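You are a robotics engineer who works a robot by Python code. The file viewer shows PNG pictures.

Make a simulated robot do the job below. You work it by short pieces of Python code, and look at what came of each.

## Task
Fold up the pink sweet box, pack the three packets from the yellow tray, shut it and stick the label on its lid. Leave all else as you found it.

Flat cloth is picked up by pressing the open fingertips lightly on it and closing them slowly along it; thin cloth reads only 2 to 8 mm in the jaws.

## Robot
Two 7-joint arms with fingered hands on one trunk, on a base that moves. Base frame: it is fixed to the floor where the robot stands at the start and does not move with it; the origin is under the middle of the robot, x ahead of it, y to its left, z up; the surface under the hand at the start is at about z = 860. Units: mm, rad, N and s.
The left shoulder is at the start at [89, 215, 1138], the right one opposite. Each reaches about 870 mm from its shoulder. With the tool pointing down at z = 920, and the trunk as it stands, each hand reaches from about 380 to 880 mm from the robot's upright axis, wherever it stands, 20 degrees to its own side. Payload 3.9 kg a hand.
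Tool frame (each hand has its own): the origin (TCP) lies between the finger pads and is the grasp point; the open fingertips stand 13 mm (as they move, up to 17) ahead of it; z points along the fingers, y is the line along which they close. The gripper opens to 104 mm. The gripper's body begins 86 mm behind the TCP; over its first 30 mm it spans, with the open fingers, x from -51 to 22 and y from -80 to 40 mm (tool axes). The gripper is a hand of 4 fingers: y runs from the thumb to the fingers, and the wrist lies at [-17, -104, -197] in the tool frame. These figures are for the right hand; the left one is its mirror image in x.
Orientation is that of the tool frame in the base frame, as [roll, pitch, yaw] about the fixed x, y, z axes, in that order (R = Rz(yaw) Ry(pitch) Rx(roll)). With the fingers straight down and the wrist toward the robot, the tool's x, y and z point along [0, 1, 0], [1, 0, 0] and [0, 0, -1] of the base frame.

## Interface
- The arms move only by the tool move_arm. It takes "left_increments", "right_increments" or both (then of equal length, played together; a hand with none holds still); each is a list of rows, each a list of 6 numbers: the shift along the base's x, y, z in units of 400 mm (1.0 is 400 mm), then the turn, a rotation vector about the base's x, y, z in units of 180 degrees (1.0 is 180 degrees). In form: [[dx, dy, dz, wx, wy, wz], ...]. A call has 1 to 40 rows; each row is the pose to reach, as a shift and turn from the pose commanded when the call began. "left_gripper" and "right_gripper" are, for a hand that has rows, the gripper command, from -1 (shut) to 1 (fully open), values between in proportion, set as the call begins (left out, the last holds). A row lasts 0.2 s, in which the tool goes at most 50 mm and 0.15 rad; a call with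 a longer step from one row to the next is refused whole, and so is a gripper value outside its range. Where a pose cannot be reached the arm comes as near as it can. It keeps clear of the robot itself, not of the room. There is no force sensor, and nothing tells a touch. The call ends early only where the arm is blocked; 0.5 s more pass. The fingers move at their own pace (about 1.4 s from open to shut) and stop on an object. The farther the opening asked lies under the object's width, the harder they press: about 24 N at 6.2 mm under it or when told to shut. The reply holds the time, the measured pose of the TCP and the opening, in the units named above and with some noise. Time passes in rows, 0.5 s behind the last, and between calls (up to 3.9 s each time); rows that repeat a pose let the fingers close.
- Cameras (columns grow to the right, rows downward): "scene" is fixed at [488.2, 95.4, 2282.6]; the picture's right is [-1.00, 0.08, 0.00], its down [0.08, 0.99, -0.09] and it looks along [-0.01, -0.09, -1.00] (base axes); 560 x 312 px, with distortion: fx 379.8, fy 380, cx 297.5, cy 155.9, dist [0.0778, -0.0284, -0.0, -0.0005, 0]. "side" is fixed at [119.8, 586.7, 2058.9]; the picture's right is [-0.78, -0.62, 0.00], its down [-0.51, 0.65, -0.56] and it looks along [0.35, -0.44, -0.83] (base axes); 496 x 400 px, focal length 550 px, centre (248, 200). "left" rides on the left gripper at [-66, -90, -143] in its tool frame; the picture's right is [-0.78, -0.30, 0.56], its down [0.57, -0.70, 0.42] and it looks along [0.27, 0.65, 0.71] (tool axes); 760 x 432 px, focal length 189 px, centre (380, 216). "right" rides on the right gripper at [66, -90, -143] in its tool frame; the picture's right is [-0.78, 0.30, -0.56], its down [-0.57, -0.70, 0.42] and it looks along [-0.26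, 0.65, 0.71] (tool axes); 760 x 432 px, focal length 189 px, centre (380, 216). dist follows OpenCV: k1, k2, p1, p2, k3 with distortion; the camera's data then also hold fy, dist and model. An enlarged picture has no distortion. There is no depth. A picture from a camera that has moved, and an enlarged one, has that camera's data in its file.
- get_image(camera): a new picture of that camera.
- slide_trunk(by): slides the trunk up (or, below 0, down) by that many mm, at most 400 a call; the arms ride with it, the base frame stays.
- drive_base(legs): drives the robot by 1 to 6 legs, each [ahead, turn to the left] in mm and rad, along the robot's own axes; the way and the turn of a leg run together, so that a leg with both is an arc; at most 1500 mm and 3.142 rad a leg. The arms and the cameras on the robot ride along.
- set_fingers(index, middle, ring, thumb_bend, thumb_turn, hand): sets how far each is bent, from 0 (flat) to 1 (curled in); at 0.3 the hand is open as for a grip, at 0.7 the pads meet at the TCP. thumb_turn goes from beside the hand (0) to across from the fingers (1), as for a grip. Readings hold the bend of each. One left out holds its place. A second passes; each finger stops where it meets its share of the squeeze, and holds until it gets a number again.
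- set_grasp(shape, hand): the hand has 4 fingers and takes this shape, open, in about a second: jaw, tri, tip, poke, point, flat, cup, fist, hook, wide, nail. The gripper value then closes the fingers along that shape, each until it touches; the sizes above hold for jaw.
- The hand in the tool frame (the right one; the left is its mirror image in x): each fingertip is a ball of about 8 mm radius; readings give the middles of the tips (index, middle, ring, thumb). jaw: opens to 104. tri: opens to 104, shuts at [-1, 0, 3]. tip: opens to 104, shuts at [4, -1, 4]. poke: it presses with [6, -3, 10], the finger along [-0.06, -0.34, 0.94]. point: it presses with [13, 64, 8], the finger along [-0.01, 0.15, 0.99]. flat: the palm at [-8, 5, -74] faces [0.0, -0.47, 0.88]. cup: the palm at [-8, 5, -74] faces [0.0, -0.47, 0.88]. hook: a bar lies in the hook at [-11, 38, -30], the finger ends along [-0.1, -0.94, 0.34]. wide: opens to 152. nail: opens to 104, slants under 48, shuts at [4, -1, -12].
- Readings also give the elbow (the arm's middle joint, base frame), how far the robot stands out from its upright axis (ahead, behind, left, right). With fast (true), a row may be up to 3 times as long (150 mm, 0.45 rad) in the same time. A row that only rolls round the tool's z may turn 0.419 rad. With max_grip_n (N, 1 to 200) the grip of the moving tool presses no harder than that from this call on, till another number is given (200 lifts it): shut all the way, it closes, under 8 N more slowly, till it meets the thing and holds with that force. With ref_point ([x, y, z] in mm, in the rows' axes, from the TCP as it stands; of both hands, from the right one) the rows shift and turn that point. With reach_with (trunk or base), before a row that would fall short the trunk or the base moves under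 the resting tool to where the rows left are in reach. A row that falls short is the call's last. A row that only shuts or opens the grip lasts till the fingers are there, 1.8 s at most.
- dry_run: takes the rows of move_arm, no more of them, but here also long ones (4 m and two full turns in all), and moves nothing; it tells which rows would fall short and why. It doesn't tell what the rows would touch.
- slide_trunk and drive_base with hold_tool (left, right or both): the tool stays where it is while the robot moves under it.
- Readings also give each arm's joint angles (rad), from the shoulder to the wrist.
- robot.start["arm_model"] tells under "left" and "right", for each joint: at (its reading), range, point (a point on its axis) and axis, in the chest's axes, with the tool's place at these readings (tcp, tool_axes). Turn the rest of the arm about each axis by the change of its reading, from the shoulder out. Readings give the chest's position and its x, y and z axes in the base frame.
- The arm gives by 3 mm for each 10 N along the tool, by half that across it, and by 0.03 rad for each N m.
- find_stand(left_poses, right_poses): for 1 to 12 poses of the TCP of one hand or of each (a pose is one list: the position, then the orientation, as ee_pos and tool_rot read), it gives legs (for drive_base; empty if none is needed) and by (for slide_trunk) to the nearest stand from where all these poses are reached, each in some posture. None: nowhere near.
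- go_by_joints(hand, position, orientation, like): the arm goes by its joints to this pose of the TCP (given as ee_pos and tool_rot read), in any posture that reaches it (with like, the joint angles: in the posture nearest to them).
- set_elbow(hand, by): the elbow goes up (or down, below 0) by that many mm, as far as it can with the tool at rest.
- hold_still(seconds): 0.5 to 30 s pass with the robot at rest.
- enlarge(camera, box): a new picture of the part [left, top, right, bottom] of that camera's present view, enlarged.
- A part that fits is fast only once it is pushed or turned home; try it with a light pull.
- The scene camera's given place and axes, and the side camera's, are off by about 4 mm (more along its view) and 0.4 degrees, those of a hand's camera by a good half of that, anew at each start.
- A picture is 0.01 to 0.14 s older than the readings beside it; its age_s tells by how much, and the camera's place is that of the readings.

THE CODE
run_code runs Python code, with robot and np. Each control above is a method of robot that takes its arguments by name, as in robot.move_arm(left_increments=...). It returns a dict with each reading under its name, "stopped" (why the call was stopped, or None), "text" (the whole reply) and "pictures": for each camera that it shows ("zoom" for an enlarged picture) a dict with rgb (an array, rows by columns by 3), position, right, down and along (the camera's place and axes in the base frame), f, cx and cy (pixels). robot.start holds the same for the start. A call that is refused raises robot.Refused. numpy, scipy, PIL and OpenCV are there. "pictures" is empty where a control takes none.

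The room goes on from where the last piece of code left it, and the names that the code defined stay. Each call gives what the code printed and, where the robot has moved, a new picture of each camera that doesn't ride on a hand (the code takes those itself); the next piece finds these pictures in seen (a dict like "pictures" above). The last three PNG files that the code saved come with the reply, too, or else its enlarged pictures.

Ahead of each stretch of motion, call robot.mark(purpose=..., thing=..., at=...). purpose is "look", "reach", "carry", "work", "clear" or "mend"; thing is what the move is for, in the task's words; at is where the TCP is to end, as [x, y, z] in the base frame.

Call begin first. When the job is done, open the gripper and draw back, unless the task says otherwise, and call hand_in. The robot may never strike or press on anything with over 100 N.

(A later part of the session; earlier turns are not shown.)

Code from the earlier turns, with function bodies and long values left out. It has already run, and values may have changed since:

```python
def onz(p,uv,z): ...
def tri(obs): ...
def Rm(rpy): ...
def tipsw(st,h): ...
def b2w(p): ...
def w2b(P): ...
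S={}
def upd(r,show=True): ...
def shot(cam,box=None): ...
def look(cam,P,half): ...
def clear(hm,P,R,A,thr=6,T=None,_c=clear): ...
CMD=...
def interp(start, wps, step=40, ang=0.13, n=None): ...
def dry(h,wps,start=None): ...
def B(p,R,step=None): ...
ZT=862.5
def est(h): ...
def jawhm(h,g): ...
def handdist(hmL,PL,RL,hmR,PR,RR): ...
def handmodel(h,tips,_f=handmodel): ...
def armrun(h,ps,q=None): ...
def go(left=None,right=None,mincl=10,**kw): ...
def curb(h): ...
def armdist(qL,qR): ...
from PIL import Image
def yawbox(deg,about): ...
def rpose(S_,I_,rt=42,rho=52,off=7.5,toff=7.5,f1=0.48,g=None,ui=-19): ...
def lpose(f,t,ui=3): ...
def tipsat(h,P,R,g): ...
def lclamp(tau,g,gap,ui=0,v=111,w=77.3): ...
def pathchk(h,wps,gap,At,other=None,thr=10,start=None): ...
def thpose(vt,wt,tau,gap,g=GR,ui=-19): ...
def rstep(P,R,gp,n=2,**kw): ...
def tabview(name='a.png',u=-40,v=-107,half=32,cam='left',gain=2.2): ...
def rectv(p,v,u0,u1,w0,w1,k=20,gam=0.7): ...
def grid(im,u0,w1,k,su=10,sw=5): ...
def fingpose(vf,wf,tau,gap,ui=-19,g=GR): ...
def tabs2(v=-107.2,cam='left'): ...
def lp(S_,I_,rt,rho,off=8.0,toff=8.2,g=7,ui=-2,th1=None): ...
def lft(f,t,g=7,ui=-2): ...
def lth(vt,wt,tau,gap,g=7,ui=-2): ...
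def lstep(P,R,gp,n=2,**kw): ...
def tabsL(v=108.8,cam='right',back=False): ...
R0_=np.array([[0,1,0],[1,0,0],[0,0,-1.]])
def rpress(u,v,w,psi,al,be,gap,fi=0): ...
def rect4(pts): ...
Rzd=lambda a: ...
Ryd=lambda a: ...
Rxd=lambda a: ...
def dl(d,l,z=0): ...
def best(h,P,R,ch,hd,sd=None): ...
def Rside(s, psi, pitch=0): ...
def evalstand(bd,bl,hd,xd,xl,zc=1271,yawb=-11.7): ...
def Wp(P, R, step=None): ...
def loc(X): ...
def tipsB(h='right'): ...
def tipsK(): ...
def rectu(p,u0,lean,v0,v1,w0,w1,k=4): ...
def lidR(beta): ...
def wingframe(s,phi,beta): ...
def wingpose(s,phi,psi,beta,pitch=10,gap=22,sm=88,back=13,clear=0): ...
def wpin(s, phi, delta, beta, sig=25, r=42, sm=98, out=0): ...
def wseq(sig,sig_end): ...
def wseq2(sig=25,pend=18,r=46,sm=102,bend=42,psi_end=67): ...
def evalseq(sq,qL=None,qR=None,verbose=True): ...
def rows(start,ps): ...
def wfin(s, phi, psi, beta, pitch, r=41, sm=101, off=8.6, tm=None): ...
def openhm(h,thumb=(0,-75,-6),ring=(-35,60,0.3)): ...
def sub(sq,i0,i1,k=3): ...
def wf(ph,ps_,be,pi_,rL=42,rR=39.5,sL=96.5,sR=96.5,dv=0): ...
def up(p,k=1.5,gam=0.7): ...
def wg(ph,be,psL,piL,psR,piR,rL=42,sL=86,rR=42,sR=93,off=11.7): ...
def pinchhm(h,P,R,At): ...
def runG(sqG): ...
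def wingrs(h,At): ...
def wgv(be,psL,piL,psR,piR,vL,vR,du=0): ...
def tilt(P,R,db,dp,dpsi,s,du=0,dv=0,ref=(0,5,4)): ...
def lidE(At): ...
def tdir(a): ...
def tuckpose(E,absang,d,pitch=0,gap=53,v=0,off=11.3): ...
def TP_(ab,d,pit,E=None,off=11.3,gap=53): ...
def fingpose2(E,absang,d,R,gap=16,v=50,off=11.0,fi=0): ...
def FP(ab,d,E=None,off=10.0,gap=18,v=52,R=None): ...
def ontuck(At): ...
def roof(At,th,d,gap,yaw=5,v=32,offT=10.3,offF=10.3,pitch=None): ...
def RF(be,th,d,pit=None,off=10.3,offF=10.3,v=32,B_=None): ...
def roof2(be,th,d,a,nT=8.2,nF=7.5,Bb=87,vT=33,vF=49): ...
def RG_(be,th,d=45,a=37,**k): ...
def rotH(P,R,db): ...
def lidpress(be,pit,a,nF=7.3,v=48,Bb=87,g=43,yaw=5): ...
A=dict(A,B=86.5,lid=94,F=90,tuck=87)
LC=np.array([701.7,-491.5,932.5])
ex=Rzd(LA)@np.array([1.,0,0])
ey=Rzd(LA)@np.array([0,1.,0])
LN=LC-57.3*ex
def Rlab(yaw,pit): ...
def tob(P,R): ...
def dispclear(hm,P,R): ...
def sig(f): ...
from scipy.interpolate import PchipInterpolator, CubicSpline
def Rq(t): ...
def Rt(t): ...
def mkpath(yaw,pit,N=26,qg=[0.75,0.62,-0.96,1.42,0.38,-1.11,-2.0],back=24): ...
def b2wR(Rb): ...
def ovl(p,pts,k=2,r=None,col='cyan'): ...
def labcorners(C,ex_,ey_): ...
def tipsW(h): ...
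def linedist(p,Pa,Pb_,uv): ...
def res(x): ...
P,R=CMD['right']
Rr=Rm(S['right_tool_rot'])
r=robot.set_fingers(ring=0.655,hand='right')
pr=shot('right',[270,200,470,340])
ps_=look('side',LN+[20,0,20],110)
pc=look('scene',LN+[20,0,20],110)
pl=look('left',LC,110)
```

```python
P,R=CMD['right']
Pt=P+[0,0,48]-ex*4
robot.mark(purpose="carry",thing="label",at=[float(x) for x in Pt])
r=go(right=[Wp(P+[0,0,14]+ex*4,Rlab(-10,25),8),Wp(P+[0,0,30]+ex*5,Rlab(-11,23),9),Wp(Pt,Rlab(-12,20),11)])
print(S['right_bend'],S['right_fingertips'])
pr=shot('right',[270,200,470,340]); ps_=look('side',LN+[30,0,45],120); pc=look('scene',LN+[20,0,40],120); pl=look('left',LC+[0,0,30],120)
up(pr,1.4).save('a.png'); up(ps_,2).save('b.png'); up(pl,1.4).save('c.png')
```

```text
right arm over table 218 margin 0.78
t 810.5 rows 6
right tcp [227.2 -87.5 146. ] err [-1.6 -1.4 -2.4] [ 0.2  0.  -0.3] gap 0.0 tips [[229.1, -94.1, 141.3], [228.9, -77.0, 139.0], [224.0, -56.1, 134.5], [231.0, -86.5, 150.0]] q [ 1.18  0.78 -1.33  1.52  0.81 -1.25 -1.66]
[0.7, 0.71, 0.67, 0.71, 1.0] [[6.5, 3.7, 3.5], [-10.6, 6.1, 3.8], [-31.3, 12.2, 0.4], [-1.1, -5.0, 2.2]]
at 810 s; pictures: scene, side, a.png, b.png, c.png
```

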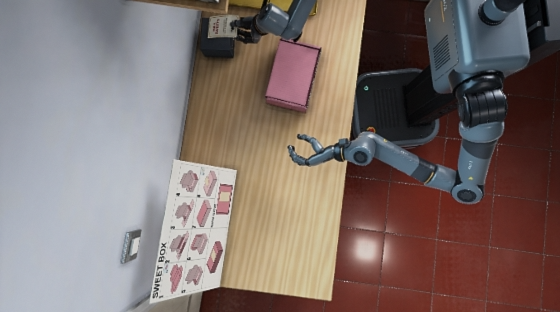

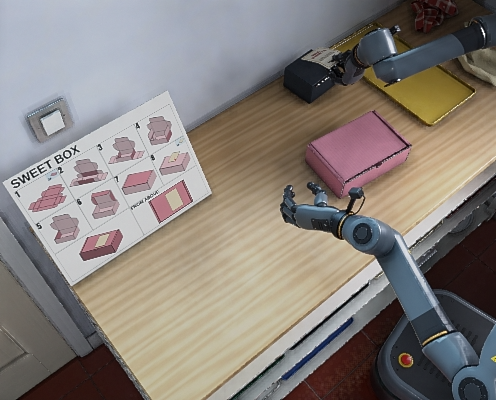

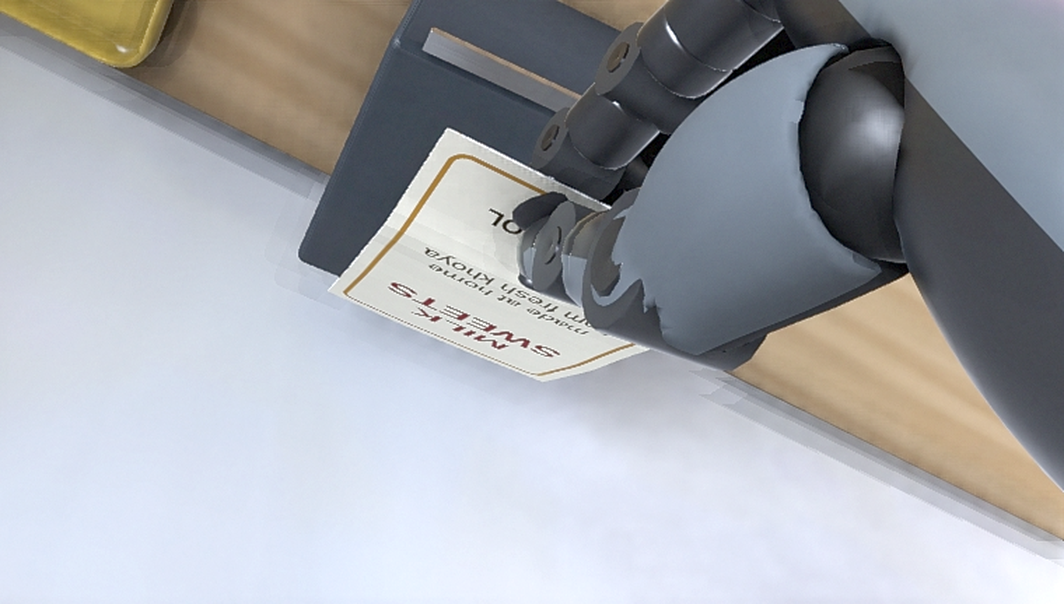

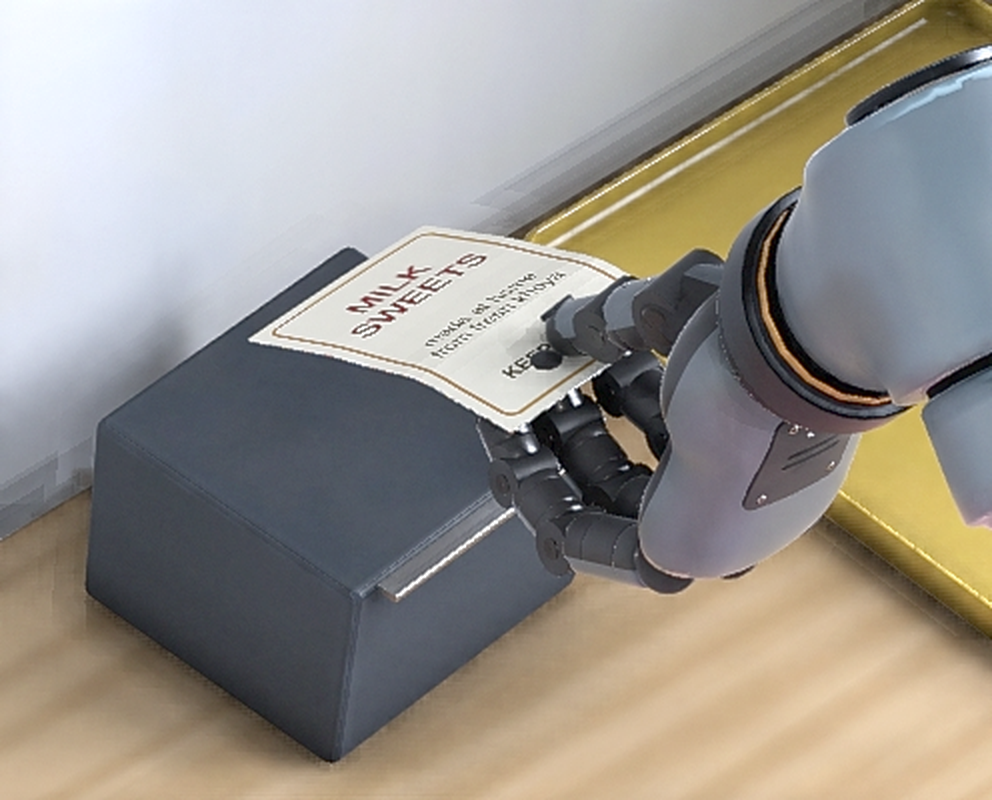

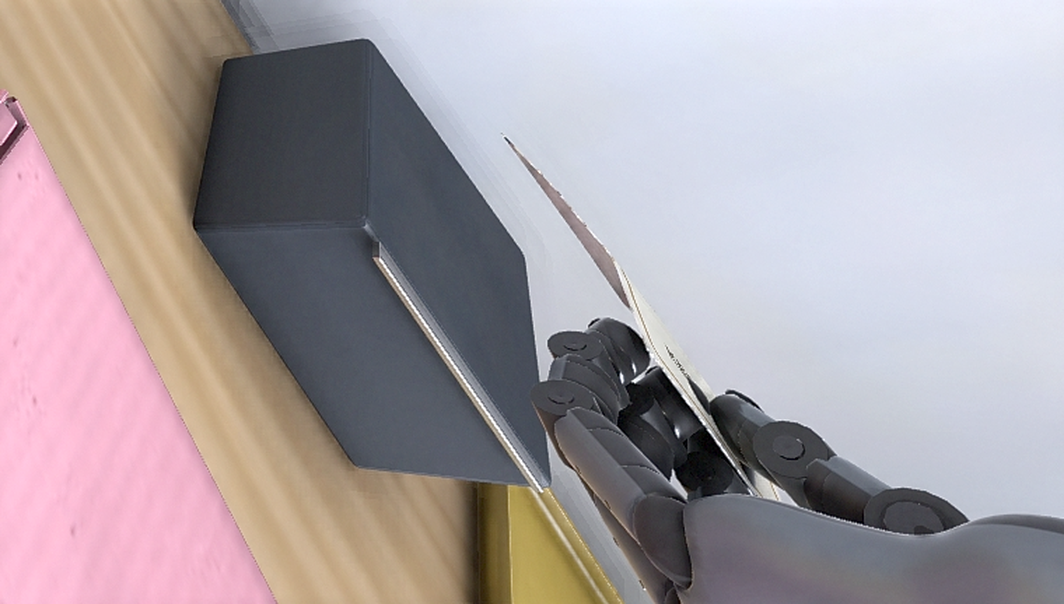

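```python
pc2=look('scene',b2w([0,0,70]),150); ps2=look('side',b2w([0,0,60]),170)
up(pc,2).save('a.png'); up(pc2,2).save('b.png'); up(ps2,2).save('c.png')
```

```text
at 810 s; pictures: a.png, b.png, c.png
```

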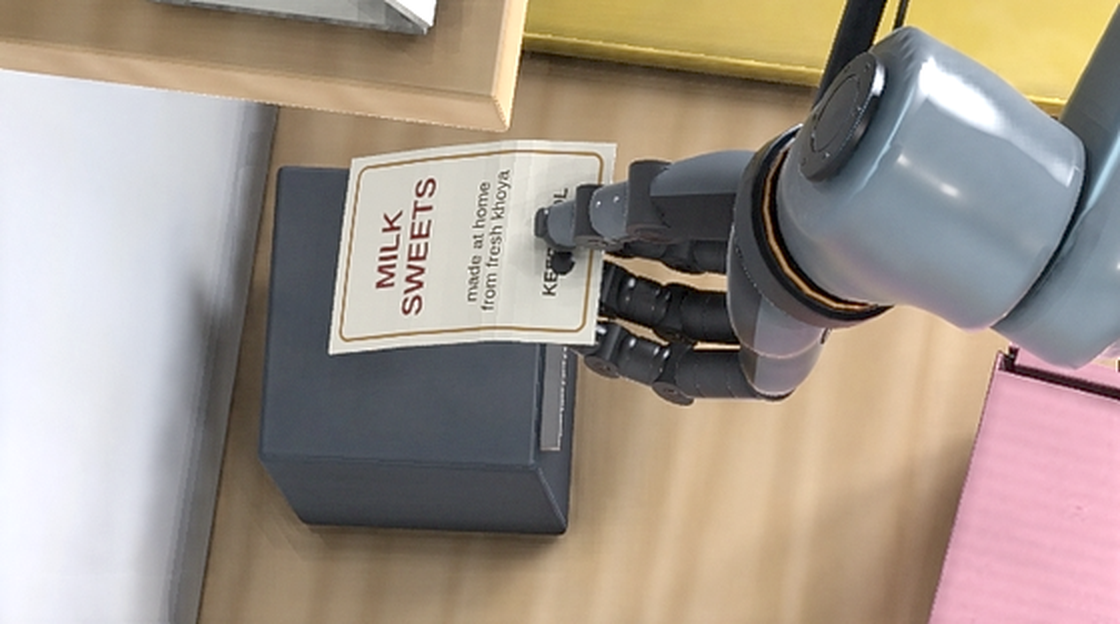

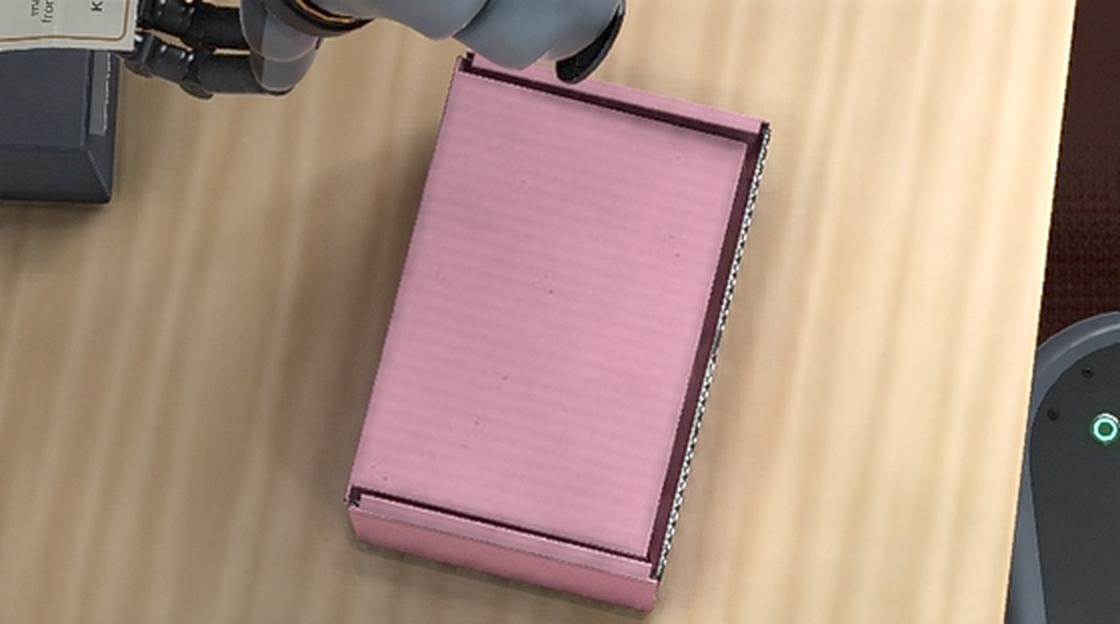

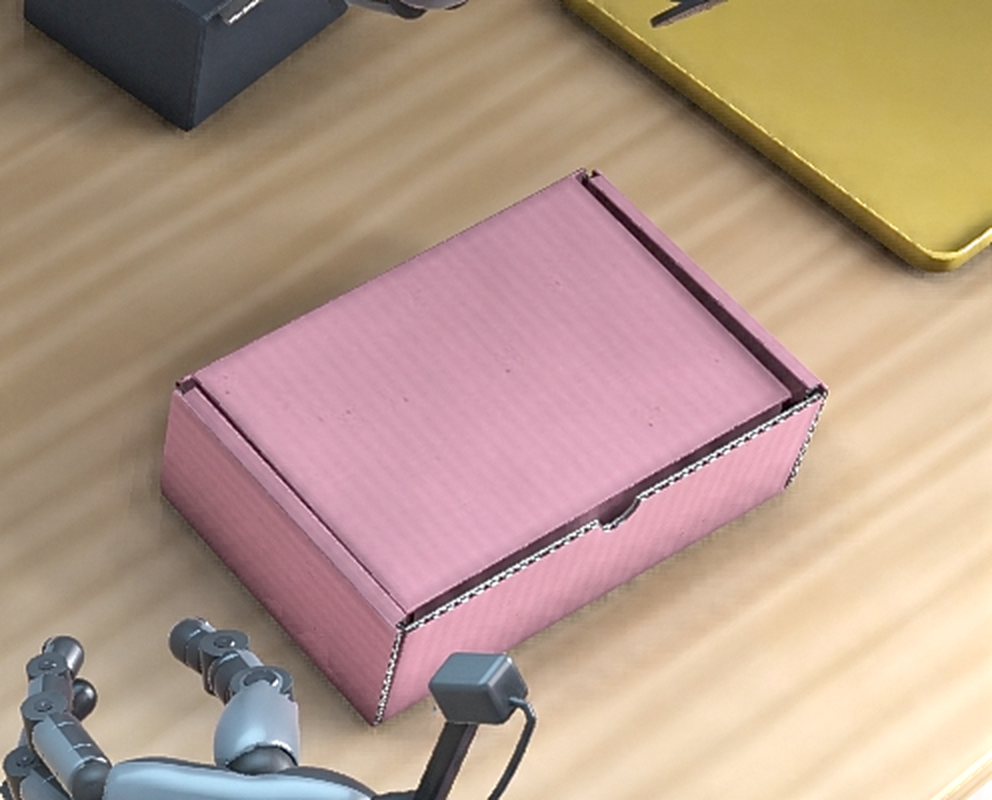

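```python
LID={}
for nm,a,b in (('BR',(458,70),(577,180)),('FR',(745,143),(791,400)),('FL',(645,556),(408,614)),('BL',(352,485),(194,377))):
    X,e=tri([(pc2,np.array(a)/2),(ps2,np.array(b)/2)]); LID[nm]=X; print(nm,w2b(X).round(1),e, w2b(onz(pc2,np.array(a)/2,ZT+71)).round(1), w2b(onz(ps2,np.array(b)/2,ZT+71)).round(1))
for nm,a,b in (('oFR',(770,124),(828,388)),('oFL',(659,580),(402,631)),('oBL',(350,505),(177,392))):
    X,e=tri([(pc2,np.array(a)/2),(ps2,np.array(b)/2)]); print(nm,w2b(X).round(1),e)
Rr=Rm(S['right_tool_rot']); E=est('right')
LAB={}
for nm,o in (('NR',[(pc,(617/2,144/2)),(pr,(447/1.4,128/1.4))]),('NL',[(pc,(597/2,344/2)),(ps_,(513/2,430/2))]),('FL',[(pc,(329/2,353/2)),(ps_,(248/2,338/2))]),('FR',[(pc,(353/2,158/2)),(ps_,(423/2,226/2))]),
   ('FL3',[(pc,(329/2,353/2)),(ps_,(248/2,338/2)),(pr,(541/1.4,381/1.4))]),('FR3',[(pc,(353/2,158/2)),(ps_,(423/2,226/2)),(pr,(329/1.4,291/1.4))])):
    X,e=tri([(p,np.array(uv)) for p,uv in o]); LAB[nm]=X; print(nm,w2b(X).round(1),e,((X-E)@Rr).round(1))
print(w2b(E))
```

```text
BR [  79.2 -109.5   62.4] [0.43 0.43] [  78.2 -105.9   71. ] [  73.6 -103.3   71. ]
FR [ -64.6 -109.6   55.5] [0.2 0.2] [ -65.2 -103.8   71. ] [-72.  -97.6  71. ]
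FL [-66.4 102.2  60.6] [0.29 0.29] [-66.5 104.8  71. ] [-71.6 108.   71. ]
BL [ 78.1 103.7  66.1] [0.12 0.12] [ 77.5 104.9  71. ] [ 75.  106.4  71. ]
oFR [ -74.7 -116.7   69. ] [0. 0.]
oFL [-75.7 113.9  68.6] [0.02 0.02]
oBL [ 77.1 112.9  63.2] [0.03 0.03]
NR [ 223.4 -124.6  147.1] [2.06 2.06] [37.1 -0.1 -3.2]
NL [213.2 -49.7 147.6] [0.58 0.58] [-37.6   3.7 -14.3]
FL [320.7 -36.3 108.3] [0.29 0.29] [-52.9   4.   99.9]
FR [ 332.  -112.3  108.4] [0.65 0.65] [ 22.9  -0.7 111.8]
FL3 [319.2 -35.4 107.9] [1.71 1.47 3.06] [-53.8   4.8  98.6]
FR3 [ 330.1 -110.6  109. ] [2.17 1.24 3.12] [ 21.1  -0.6 109.8]
[227.16 -87.55 146.04]
at 810 s; pictures: none, as the robot has not moved
```

```python
Pb,Rb=curb('right')
Rpl=Rzd(-7.7)@Rb
Ph=np.array([-38.3,-19.3,116.])+[1.5,0.5,2.2]
spl=PchipInterpolator([0,0.35,0.75,1],np.array([Pb,[130,-58,152],[10,-26,142],Ph]))
tt=np.array([0.06,0.16,0.28,0.41,0.54,0.66,0.77,0.87,0.95,1.0])
wps=[B(spl(t),Rzd(-7.7*min(1,t*1.2))@Rb,50) for t in tt]
hmR=handmodel('right',np.array(S['right_fingertips']))
for t in (0.77,0.95,1.0): print(spl(t).round(0),clear(hmR,spl(t),Rpl,A,25))
print(clear(hmR,np.array([-38.3,-19.3,101.6]),Rpl,A,20))
robot.mark(purpose="carry",thing="label",at=[float(x) for x in b2w(Ph)])
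r=go(right=wps,hold=1)
pr=shot('right',[250,170,490,340]); ps_=look('side',b2w([0,-20,85]),130); pc=look('scene',b2w([0,-10,80]),140); pl=look('left',b2w([10,-20,85]),110)
up(pc,2).save('a.png'); up(ps_,2).save('b.png')
im=Image.new('RGB',(1064,604*2)); im.paste(up(pr,1.4),(0,0)); im.paste(up(pl,1.4),(0,604)); im.save('c.png')
```

```text
[  6. -25. 141.] {}
[-29. -20. 124.] {}
[-37. -19. 118.] {'ring1-F': 20.9, 'ring2-F': 22.1, 'ring1-lid': 23.7, 'ring2-lid': 23.1, 'ring1-tuck': 23.7, 'ring2-tuck': 23.4}
{'index1-F': 19.3, 'index2-F': 19.3, 'middle1-F': 17.4, 'middle2-F': 17.3, 'ring1-F': 5.2, 'ring2-F': 5.5, 'ring3-F': 15.6, 'middle2-lid': 17.8, 'middle3-lid': 18.8, 'ring1-lid': 9.4, 'ring2-lid': 6.5, 'ring3-lid': 8.4, 'middle2-tuck': 18.5, 'ring1-tuck': 9.4, 'ring2-tuck': 6.8, 'ring3-tuck': 12.5}
right arm over table 222 margin 0.42
t 812.7 rows 11
right tcp [-39.4 -20.1 114.1] err [-2.6 -1.3 -4.1] [-0.  -0.1 -0.3] gap 0.0 tips [[-38.4, -26.8, 109.4], [-36.3, -9.8, 107.0], [-39.5, 10.8, 101.7], [-35.5, -19.6, 118.0]] q [ 1.09  0.54 -1.46  2.01  0.63 -1.79 -0.98]
at 813 s; pictures: scene, side, a.png, b.png, c.png
```

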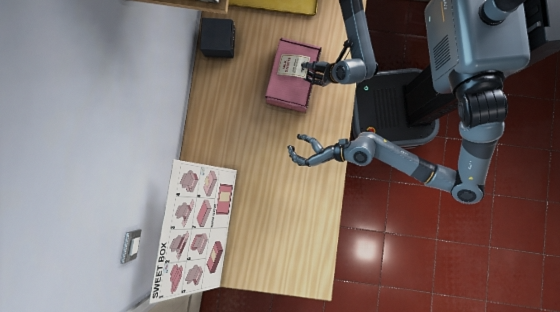

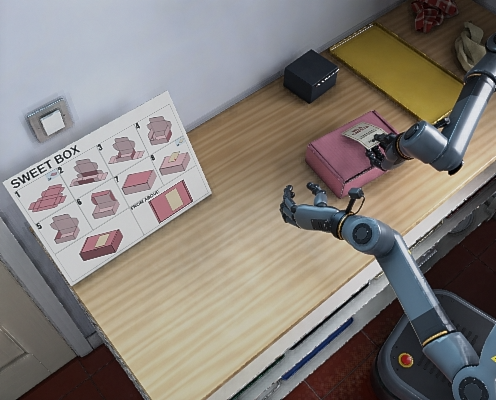

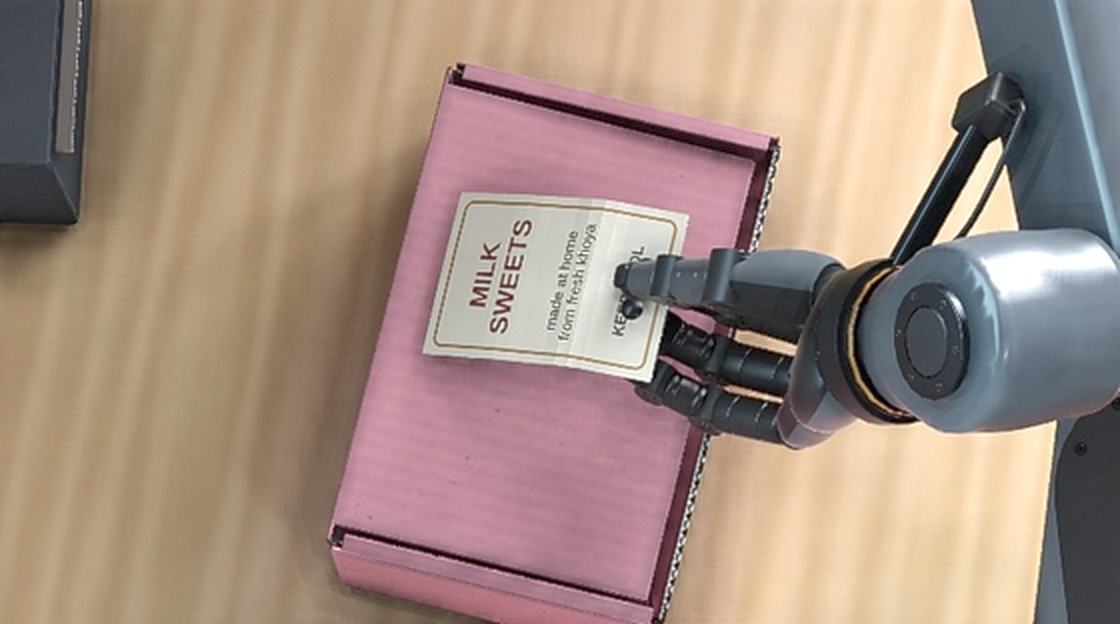

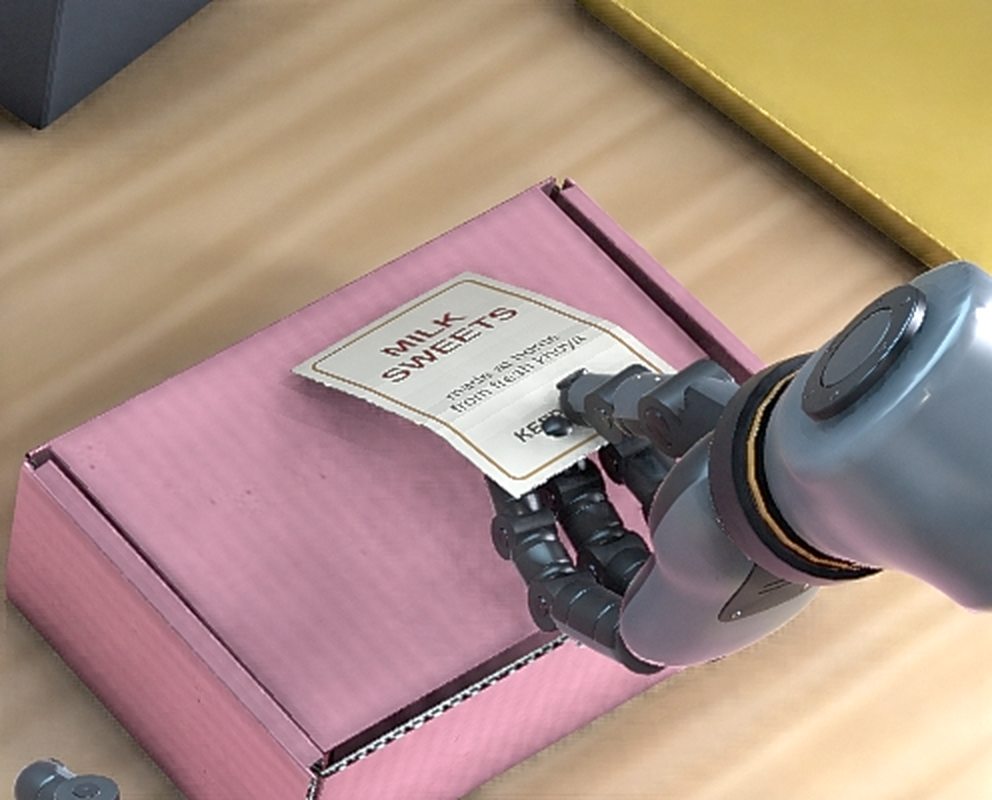

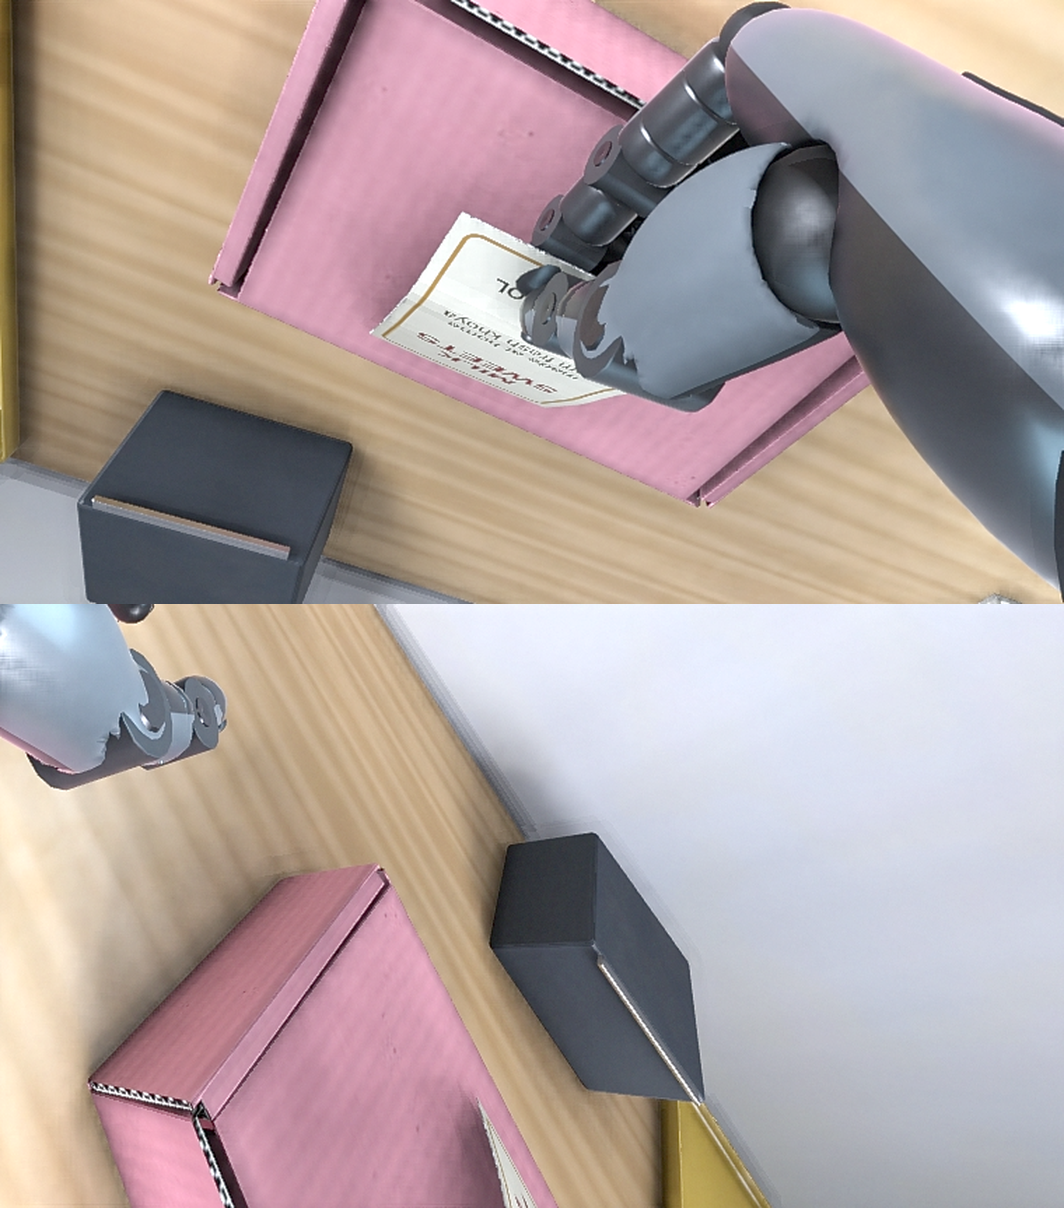

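```python
for nm,a,b in (('FL',(422,353),(292,371)),('FR',(461,192),(468,272)),('NL',(650,381),(514,497)),('lidBL',(338,527),(50,447)),('lidBR',(449,81),(548,190)),('lidFL',(648,601),(327,750))):
    X,e=tri([(pc,np.array(a)/2),(ps_,np.array(b)/2)]); print(nm,w2b(X).round(1),e)
z1=look('side',b2w([55,15,70]),45); z2=shot('left',[430,360,560,432])
up(z1,2).save('a.png'); up(z2,1.4).save('b.png')
```

```text
FL [58.6 18.5 69.4] [0.42 0.42]
FR [ 59.6 -57.7  71.3] [0.24 0.24]
NL [-46.2  19.8 112.3] [0.37 0.37]
lidBL [ 75.8 105.5  69.6] [0.17 0.17]
lidBR [  78.3 -109.9   64.1] [0.6 0.6]
lidFL [-67.5 103.6  64.8] [0.44 0.44]
at 813 s; pictures: a.png, b.png
```

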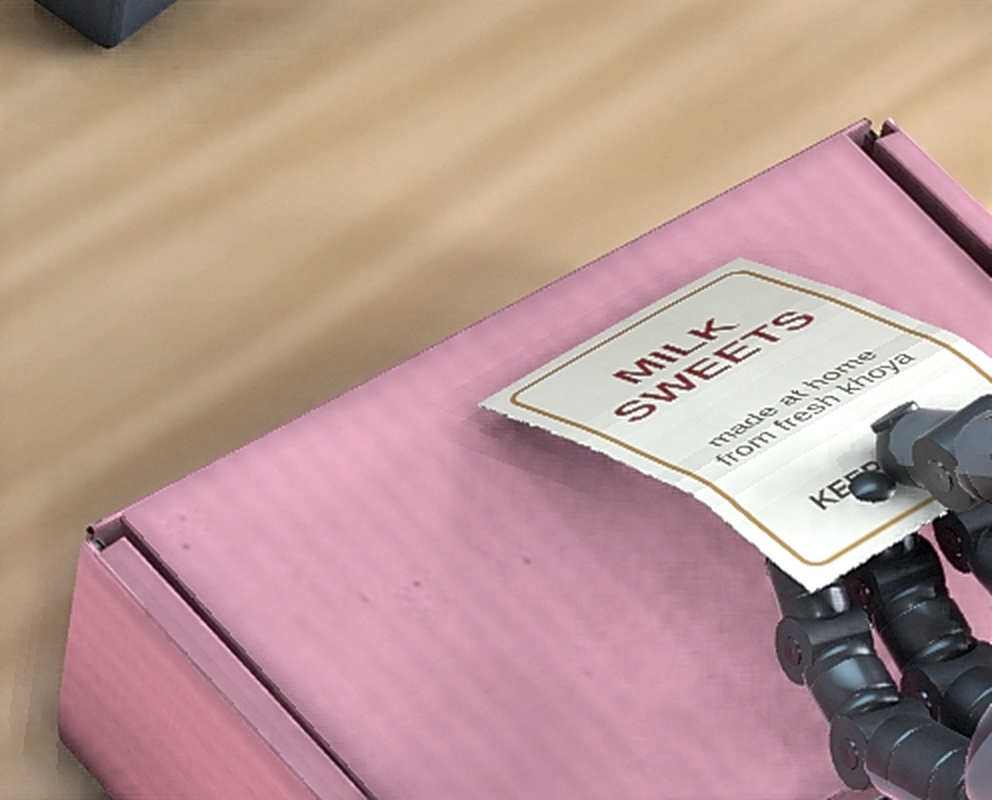

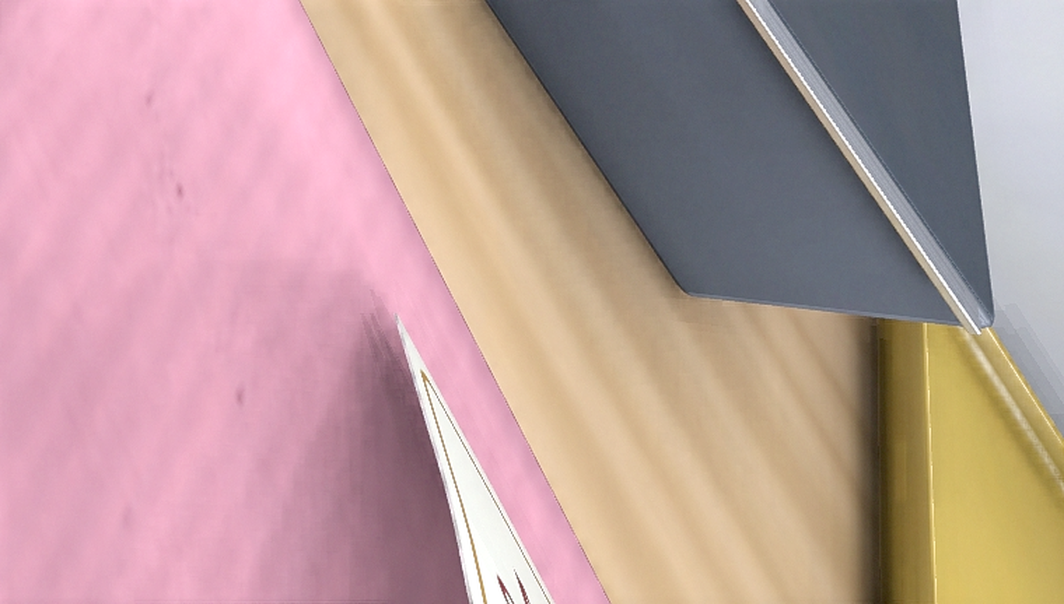

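```python
PbR,RbR=curb('right'); print(PbR)
for dp,w in ((0,100),(8,99),(8,95),(15,95),(15,90)):
    R_=Ryd(dp)@RbR; print(dp,w,clear(hmR,np.array([-39.4,-20,w]),R_,A,12))
qL=np.array(S['left_joint angles']); print(qL,curb('left'), S['left_bend'])
for yaw in (-90,-70,-50,-30):
  for tilt in (0,15,30):
    Rb=Rzd(yaw)@Ryd(-tilt)@R0_
    P=np.array([40,5,78.])
    Pw,Rw=B(P,Rb)
    pp=interp(CMD['left'],[B([20,90,140],Rb),(Pw,Rw)]); o,q=armrun('left',pp)
    d=handdist(jawhm('left',30),P,Rb,hmR,np.array([-39.4,-20,97]),Ryd(8)@RbR)
    print(yaw,tilt,len(pp),min(x[1] for x in o),q.round(2),d,np.round(tipsat('left',P,Rb,30),0).tolist(),armdist(q,np.array(S['right_joint angles'])))
```

```text
[-36.8 -18.8 118.2]
0 100 {'ring1-F': 4.2, 'ring2-F': 3.8, 'ring1-lid': 8.8, 'ring2-lid': 4.9, 'ring3-lid': 6.8, 'ring1-tuck': 8.8, 'ring2-tuck': 5.2, 'ring3-tuck': 10.5}
8 99 {'ring1-F': 9.5, 'ring2-F': 7.2, 'ring2-lid': 6.5, 'ring3-lid': 8.4, 'ring2-tuck': 7.8, 'ring3-tuck': 10.6}
8 95 {'ring1-F': 6.0, 'ring2-F': 3.3, 'ring3-F': 10.4, 'middle3-lid': 11.8, 'ring1-lid': 10.8, 'ring2-lid': 2.5, 'ring3-lid': 4.4, 'ring1-tuck': 10.8, 'ring2-tuck': 3.8, 'ring3-tuck': 7.2}
15 95 {'ring1-F': 11.2, 'ring2-F': 6.7, 'ring3-F': 10.8, 'middle3-lid': 11.7, 'ring2-lid': 4.9, 'ring3-lid': 6.8, 'ring2-tuck': 6.4, 'ring3-tuck': 8.5}
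15 90 {'ring1-F': 6.9, 'ring2-F': 2.0, 'ring3-F': 7.6, 'index3-lid': 9.5, 'middle2-lid': 10.5, 'middle3-lid': 6.7, 'ring1-lid': 11.8, 'ring2-lid': -0.1, 'ring3-lid': 1.8, 'ring1-tuck': 11.8, 'ring2-tuck': 1.5, 'ring3-tuck': 4.1}
[-0.21  0.83 -0.35  2.15 -0.14 -0.61  2.48] (array([-72.24, 249.58, 150.  ]), array([[-0.4 ,  0.36,  0.84],
       [-0.1 ,  0.9 , -0.43],
       [-0.91, -0.25, -0.32]])) [0.55, 0.55, 0.35, 0.54, 1.0]
-90 0 26 0.38 [ 1.33  0.47 -1.58  0.82 -0.76  1.12  1.54] (48, 'index1', 'th3') [[32.0, -18.0, 74.0], [51.0, -18.0, 74.0], [72.0, -18.0, 77.0], [40.0, 29.0, 75.0]] 118
-90 15 25 0.38 [ 1.21  0.46 -1.5   0.73 -0.56  1.2   1.33] (48, 'index2', 'th3') [[32.0, -18.0, 80.0], [51.0, -18.0, 80.0], [72.0, -17.0, 83.0], [40.0, 27.0, 69.0]] 128
-90 30 24 0.39 [ 1.12  0.36 -1.45  0.5  -0.37  1.38  1.14] (48, 'index2', 'th3') [[32.0, -17.0, 86.0], [51.0, -17.0, 86.0], [72.0, -15.0, 89.0], [40.0, 24.0, 64.0]] 115
-70 0 24 0.37 [ 1.38  0.62 -1.7   1.09 -0.72  0.78  1.87] (34, 'cam', 'ring') [[40.0, -20.0, 74.0], [58.0, -13.0, 74.0], [77.0, -6.0, 77.0], [32.0, 27.0, 75.0]] 126
-70 15 23 0.38 [ 1.19  0.68 -1.56  1.13 -0.52  0.74  1.58] (51, 'cam', 'ring') [[40.0, -20.0, 80.0], [58.0, -13.0, 80.0], [77.0, -5.0, 83.0], [32.0, 26.0, 69.0]] 142
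-70 30 22 0.39 [ 0.97  0.65 -1.32  1.08 -0.43  0.84  1.34] (50, 'th1', 'ring3') [[40.0, -19.0, 86.0], [58.0, -12.0, 86.0], [76.0, -3.0, 89.0], [33.0, 23.0, 64.0]] 159
-50 0 22 0.23 [ 1.62  0.66 -2.08  1.34 -0.42  0.36  2.09] (0, 'cam', 'ring') [[48.0, -18.0, 74.0], [63.0, -6.0, 74.0], [79.0, 8.0, 77.0], [25.0, 23.0, 75.0]] 105
-50 15 21 0.37 [ 1.34  0.81 -1.82  1.46 -0.23  0.24  1.64] (-2, 'cam', 'ring') [[48.0, -18.0, 80.0], [63.0, -6.0, 80.0], [78.0, 8.0, 83.0], [26.0, 22.0, 69.0]] 102
-50 30 20 0.38 [ 0.9   0.81 -1.36  1.44 -0.31  0.31  1.38] (14, 'cam', 'palm') [[48.0, -17.0, 86.0], [62.0, -5.0, 86.0], [77.0, 10.0, 89.0], [28.0, 20.0, 64.0]] 119
-30 0 20 0.36 [ 1.11  0.72 -1.35  1.73  0.94 -0.78  0.54] (-2, 'cam', 'ring') [[56.0, -14.0, 74.0], [65.0, 3.0, 74.0], [76.0, 21.0, 77.0], [19.0, 17.0, 75.0]] 6
-30 15 19 0.37 [ 1.01  0.83 -1.42  1.79  0.51 -0.47  0.84] (-42, 'cam', 'ring') [[56.0, -14.0, 80.0], [65.0, 3.0, 80.0], [75.0, 21.0, 83.0], [21.0, 16.0, 69.0]] 27
-30 30 19 0.37 [ 0.73  0.8  -1.25  1.71 -0.1  -0.22  1.16] (-27, 'cam', 'palm') [[55.0, -13.0, 86.0], [64.0, 3.0, 86.0], [73.0, 22.0, 89.0], [23.0, 15.0, 64.0]] 63
at 813 s; pictures: none, as the robot has not moved
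```

```python
w1=B(PbR+[2.5,0,-5.5],RbR,3); w2=B(PbR+[1.0,0,-12],Ryd(4)@RbR,4); w3=B(PbR+[-0.5,0,-17],Ryd(9)@RbR,4)
robot.mark(purpose="carry",thing="label",at=[float(x) for x in w3[0]])
r=go(right=[w1,w2,w3],hold=1)
def labviews(c=(5,-20,75)):
    global pr,ps_,pc,pl
    pr=shot('right',[270,200,470,340]); ps_=look('side',b2w(c),90); pc=look('scene',b2w(c),110); pl=look('left',b2w(c),90)
    up(pc,2).save('a.png'); up(ps_,2).save('b.png')
    im=Image.new('RGB',(1064,604*2)); im.paste(up(pr,1.4),(0,0)); im.paste(up(pl,1.4),(0,604)); im.save('c.png')
labviews()
```

```text
right arm over table 215 margin 0.29
t 814.4 rows 8
right tcp [-40.8 -20.   99. ] err [-3.5 -1.2 -2.2] [ 0.2 -0.2 -0.2] gap 0.0 tips [[-40.5, -26.7, 94.2], [-38.8, -9.7, 91.6], [-42.9, 10.9, 86.9], [-36.3, -19.5, 102.3]] q [ 1.06  0.56 -1.39  1.99  0.76 -1.73 -1.04]
at 814 s; pictures: scene, side, a.png, b.png, c.png
```

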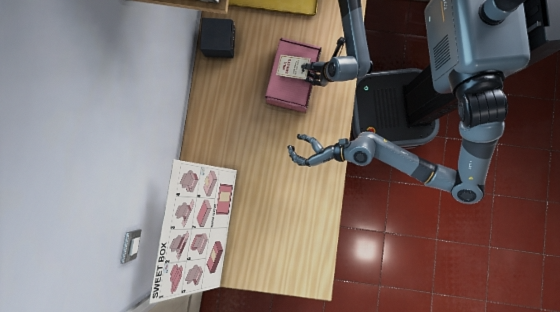

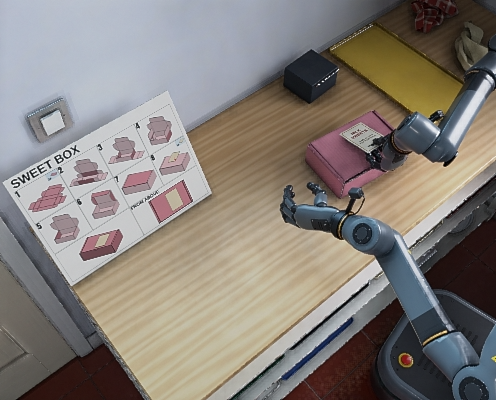

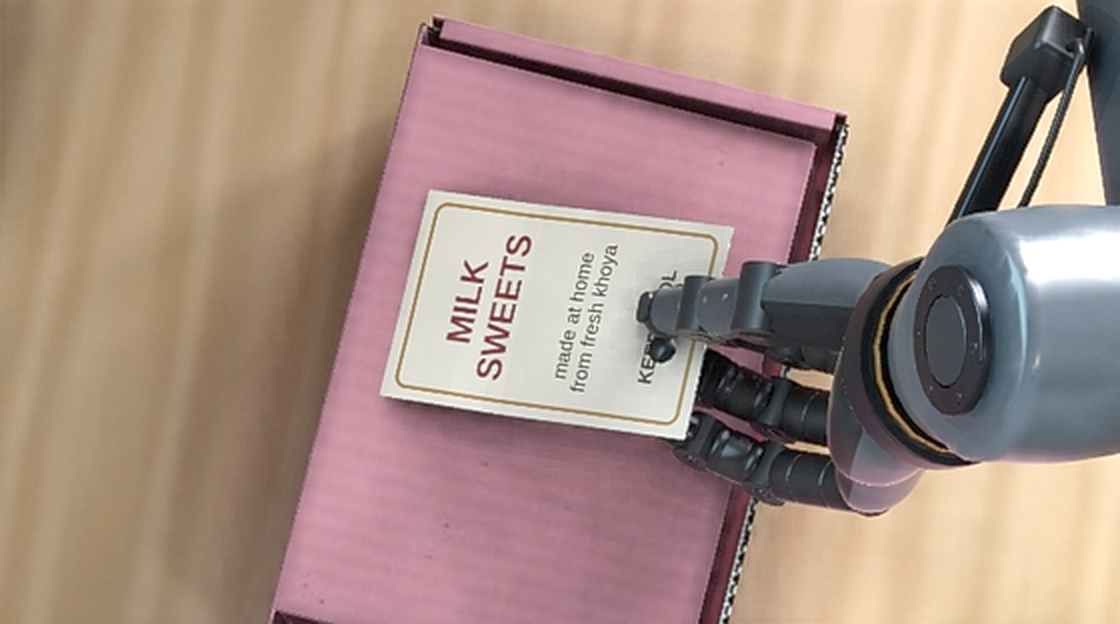

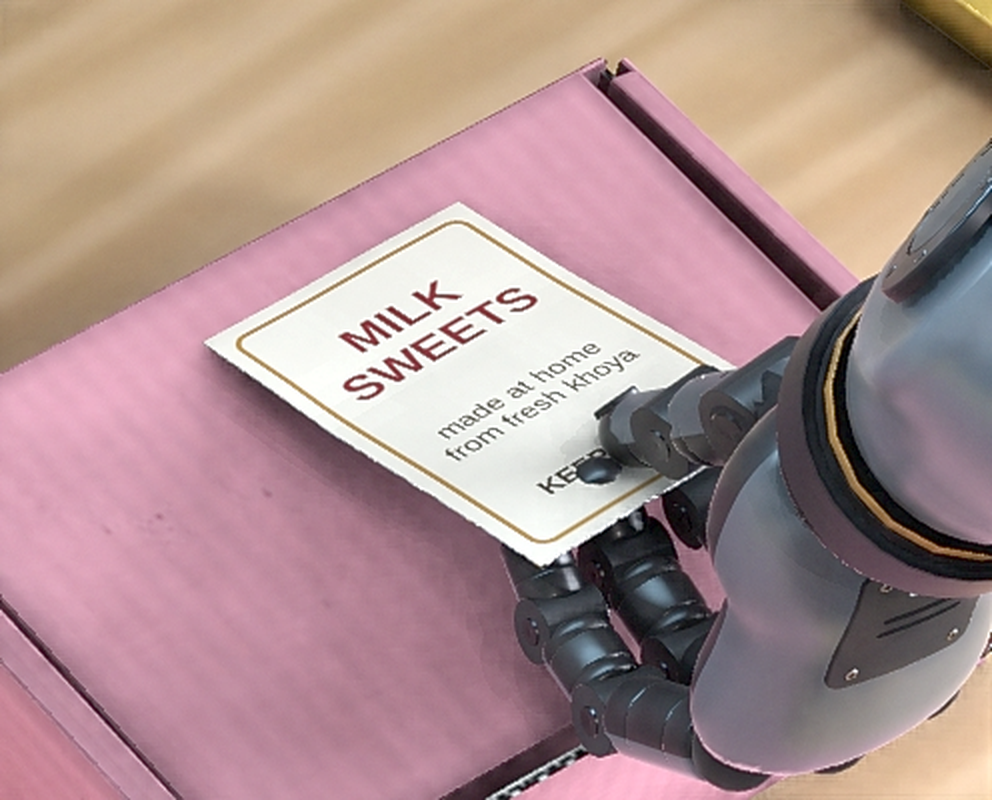

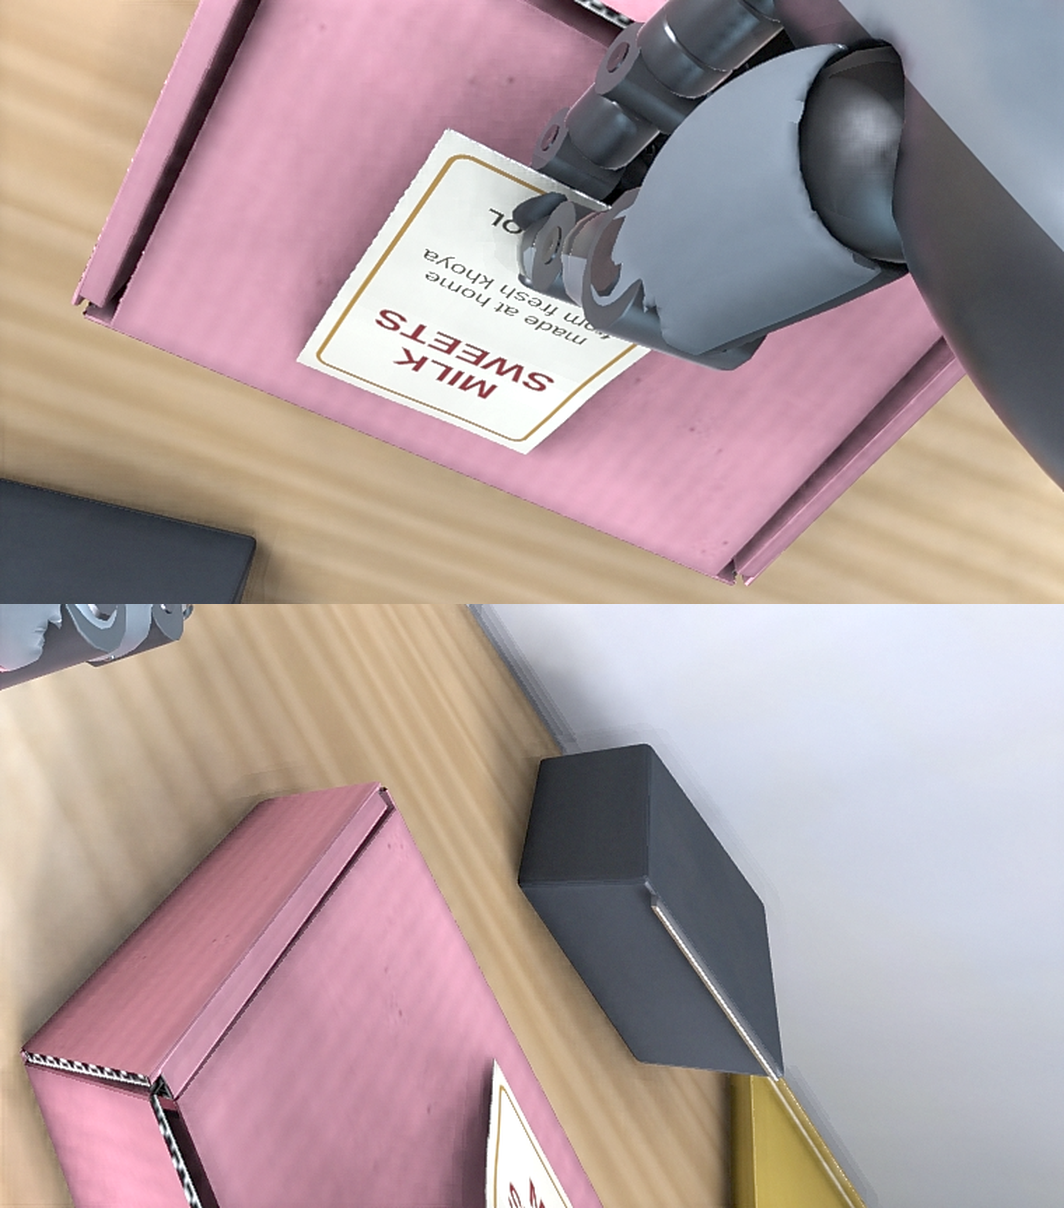

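```python
for nm,a,b in (('FL',(380,395),(204,341)),('FR',(429,190),(460,202)),('NL',(684,439),(541,567)),('lidBR',(420,43),(582,73))):
    X,e=tri([(pc,np.array(a)/2),(ps_,np.array(b)/2)]); print(nm,w2b(X).round(1),e)
for yaw in (-90,-75,-65):
    Rb=Rzd(yaw)@R0_
    print(yaw,dry('left',[B([20,90,140],Rb),B([40,5,78],Rb)]).split('\n')[0][:250])
```

```text
FL [61.5 20.5 67.6] [0.07 0.07]
FR [ 62.9 -55.9  67.3] [0.05 0.05]
NL [-47.6  19.5  98.7] [0.09 0.09]
lidBR [  79.5 -107.6   65.7] [0.3 0.3]
-90 every row is in reach
-75 every row is in reach
-65 every row is in reach
at 814 s; pictures: scene, side
```

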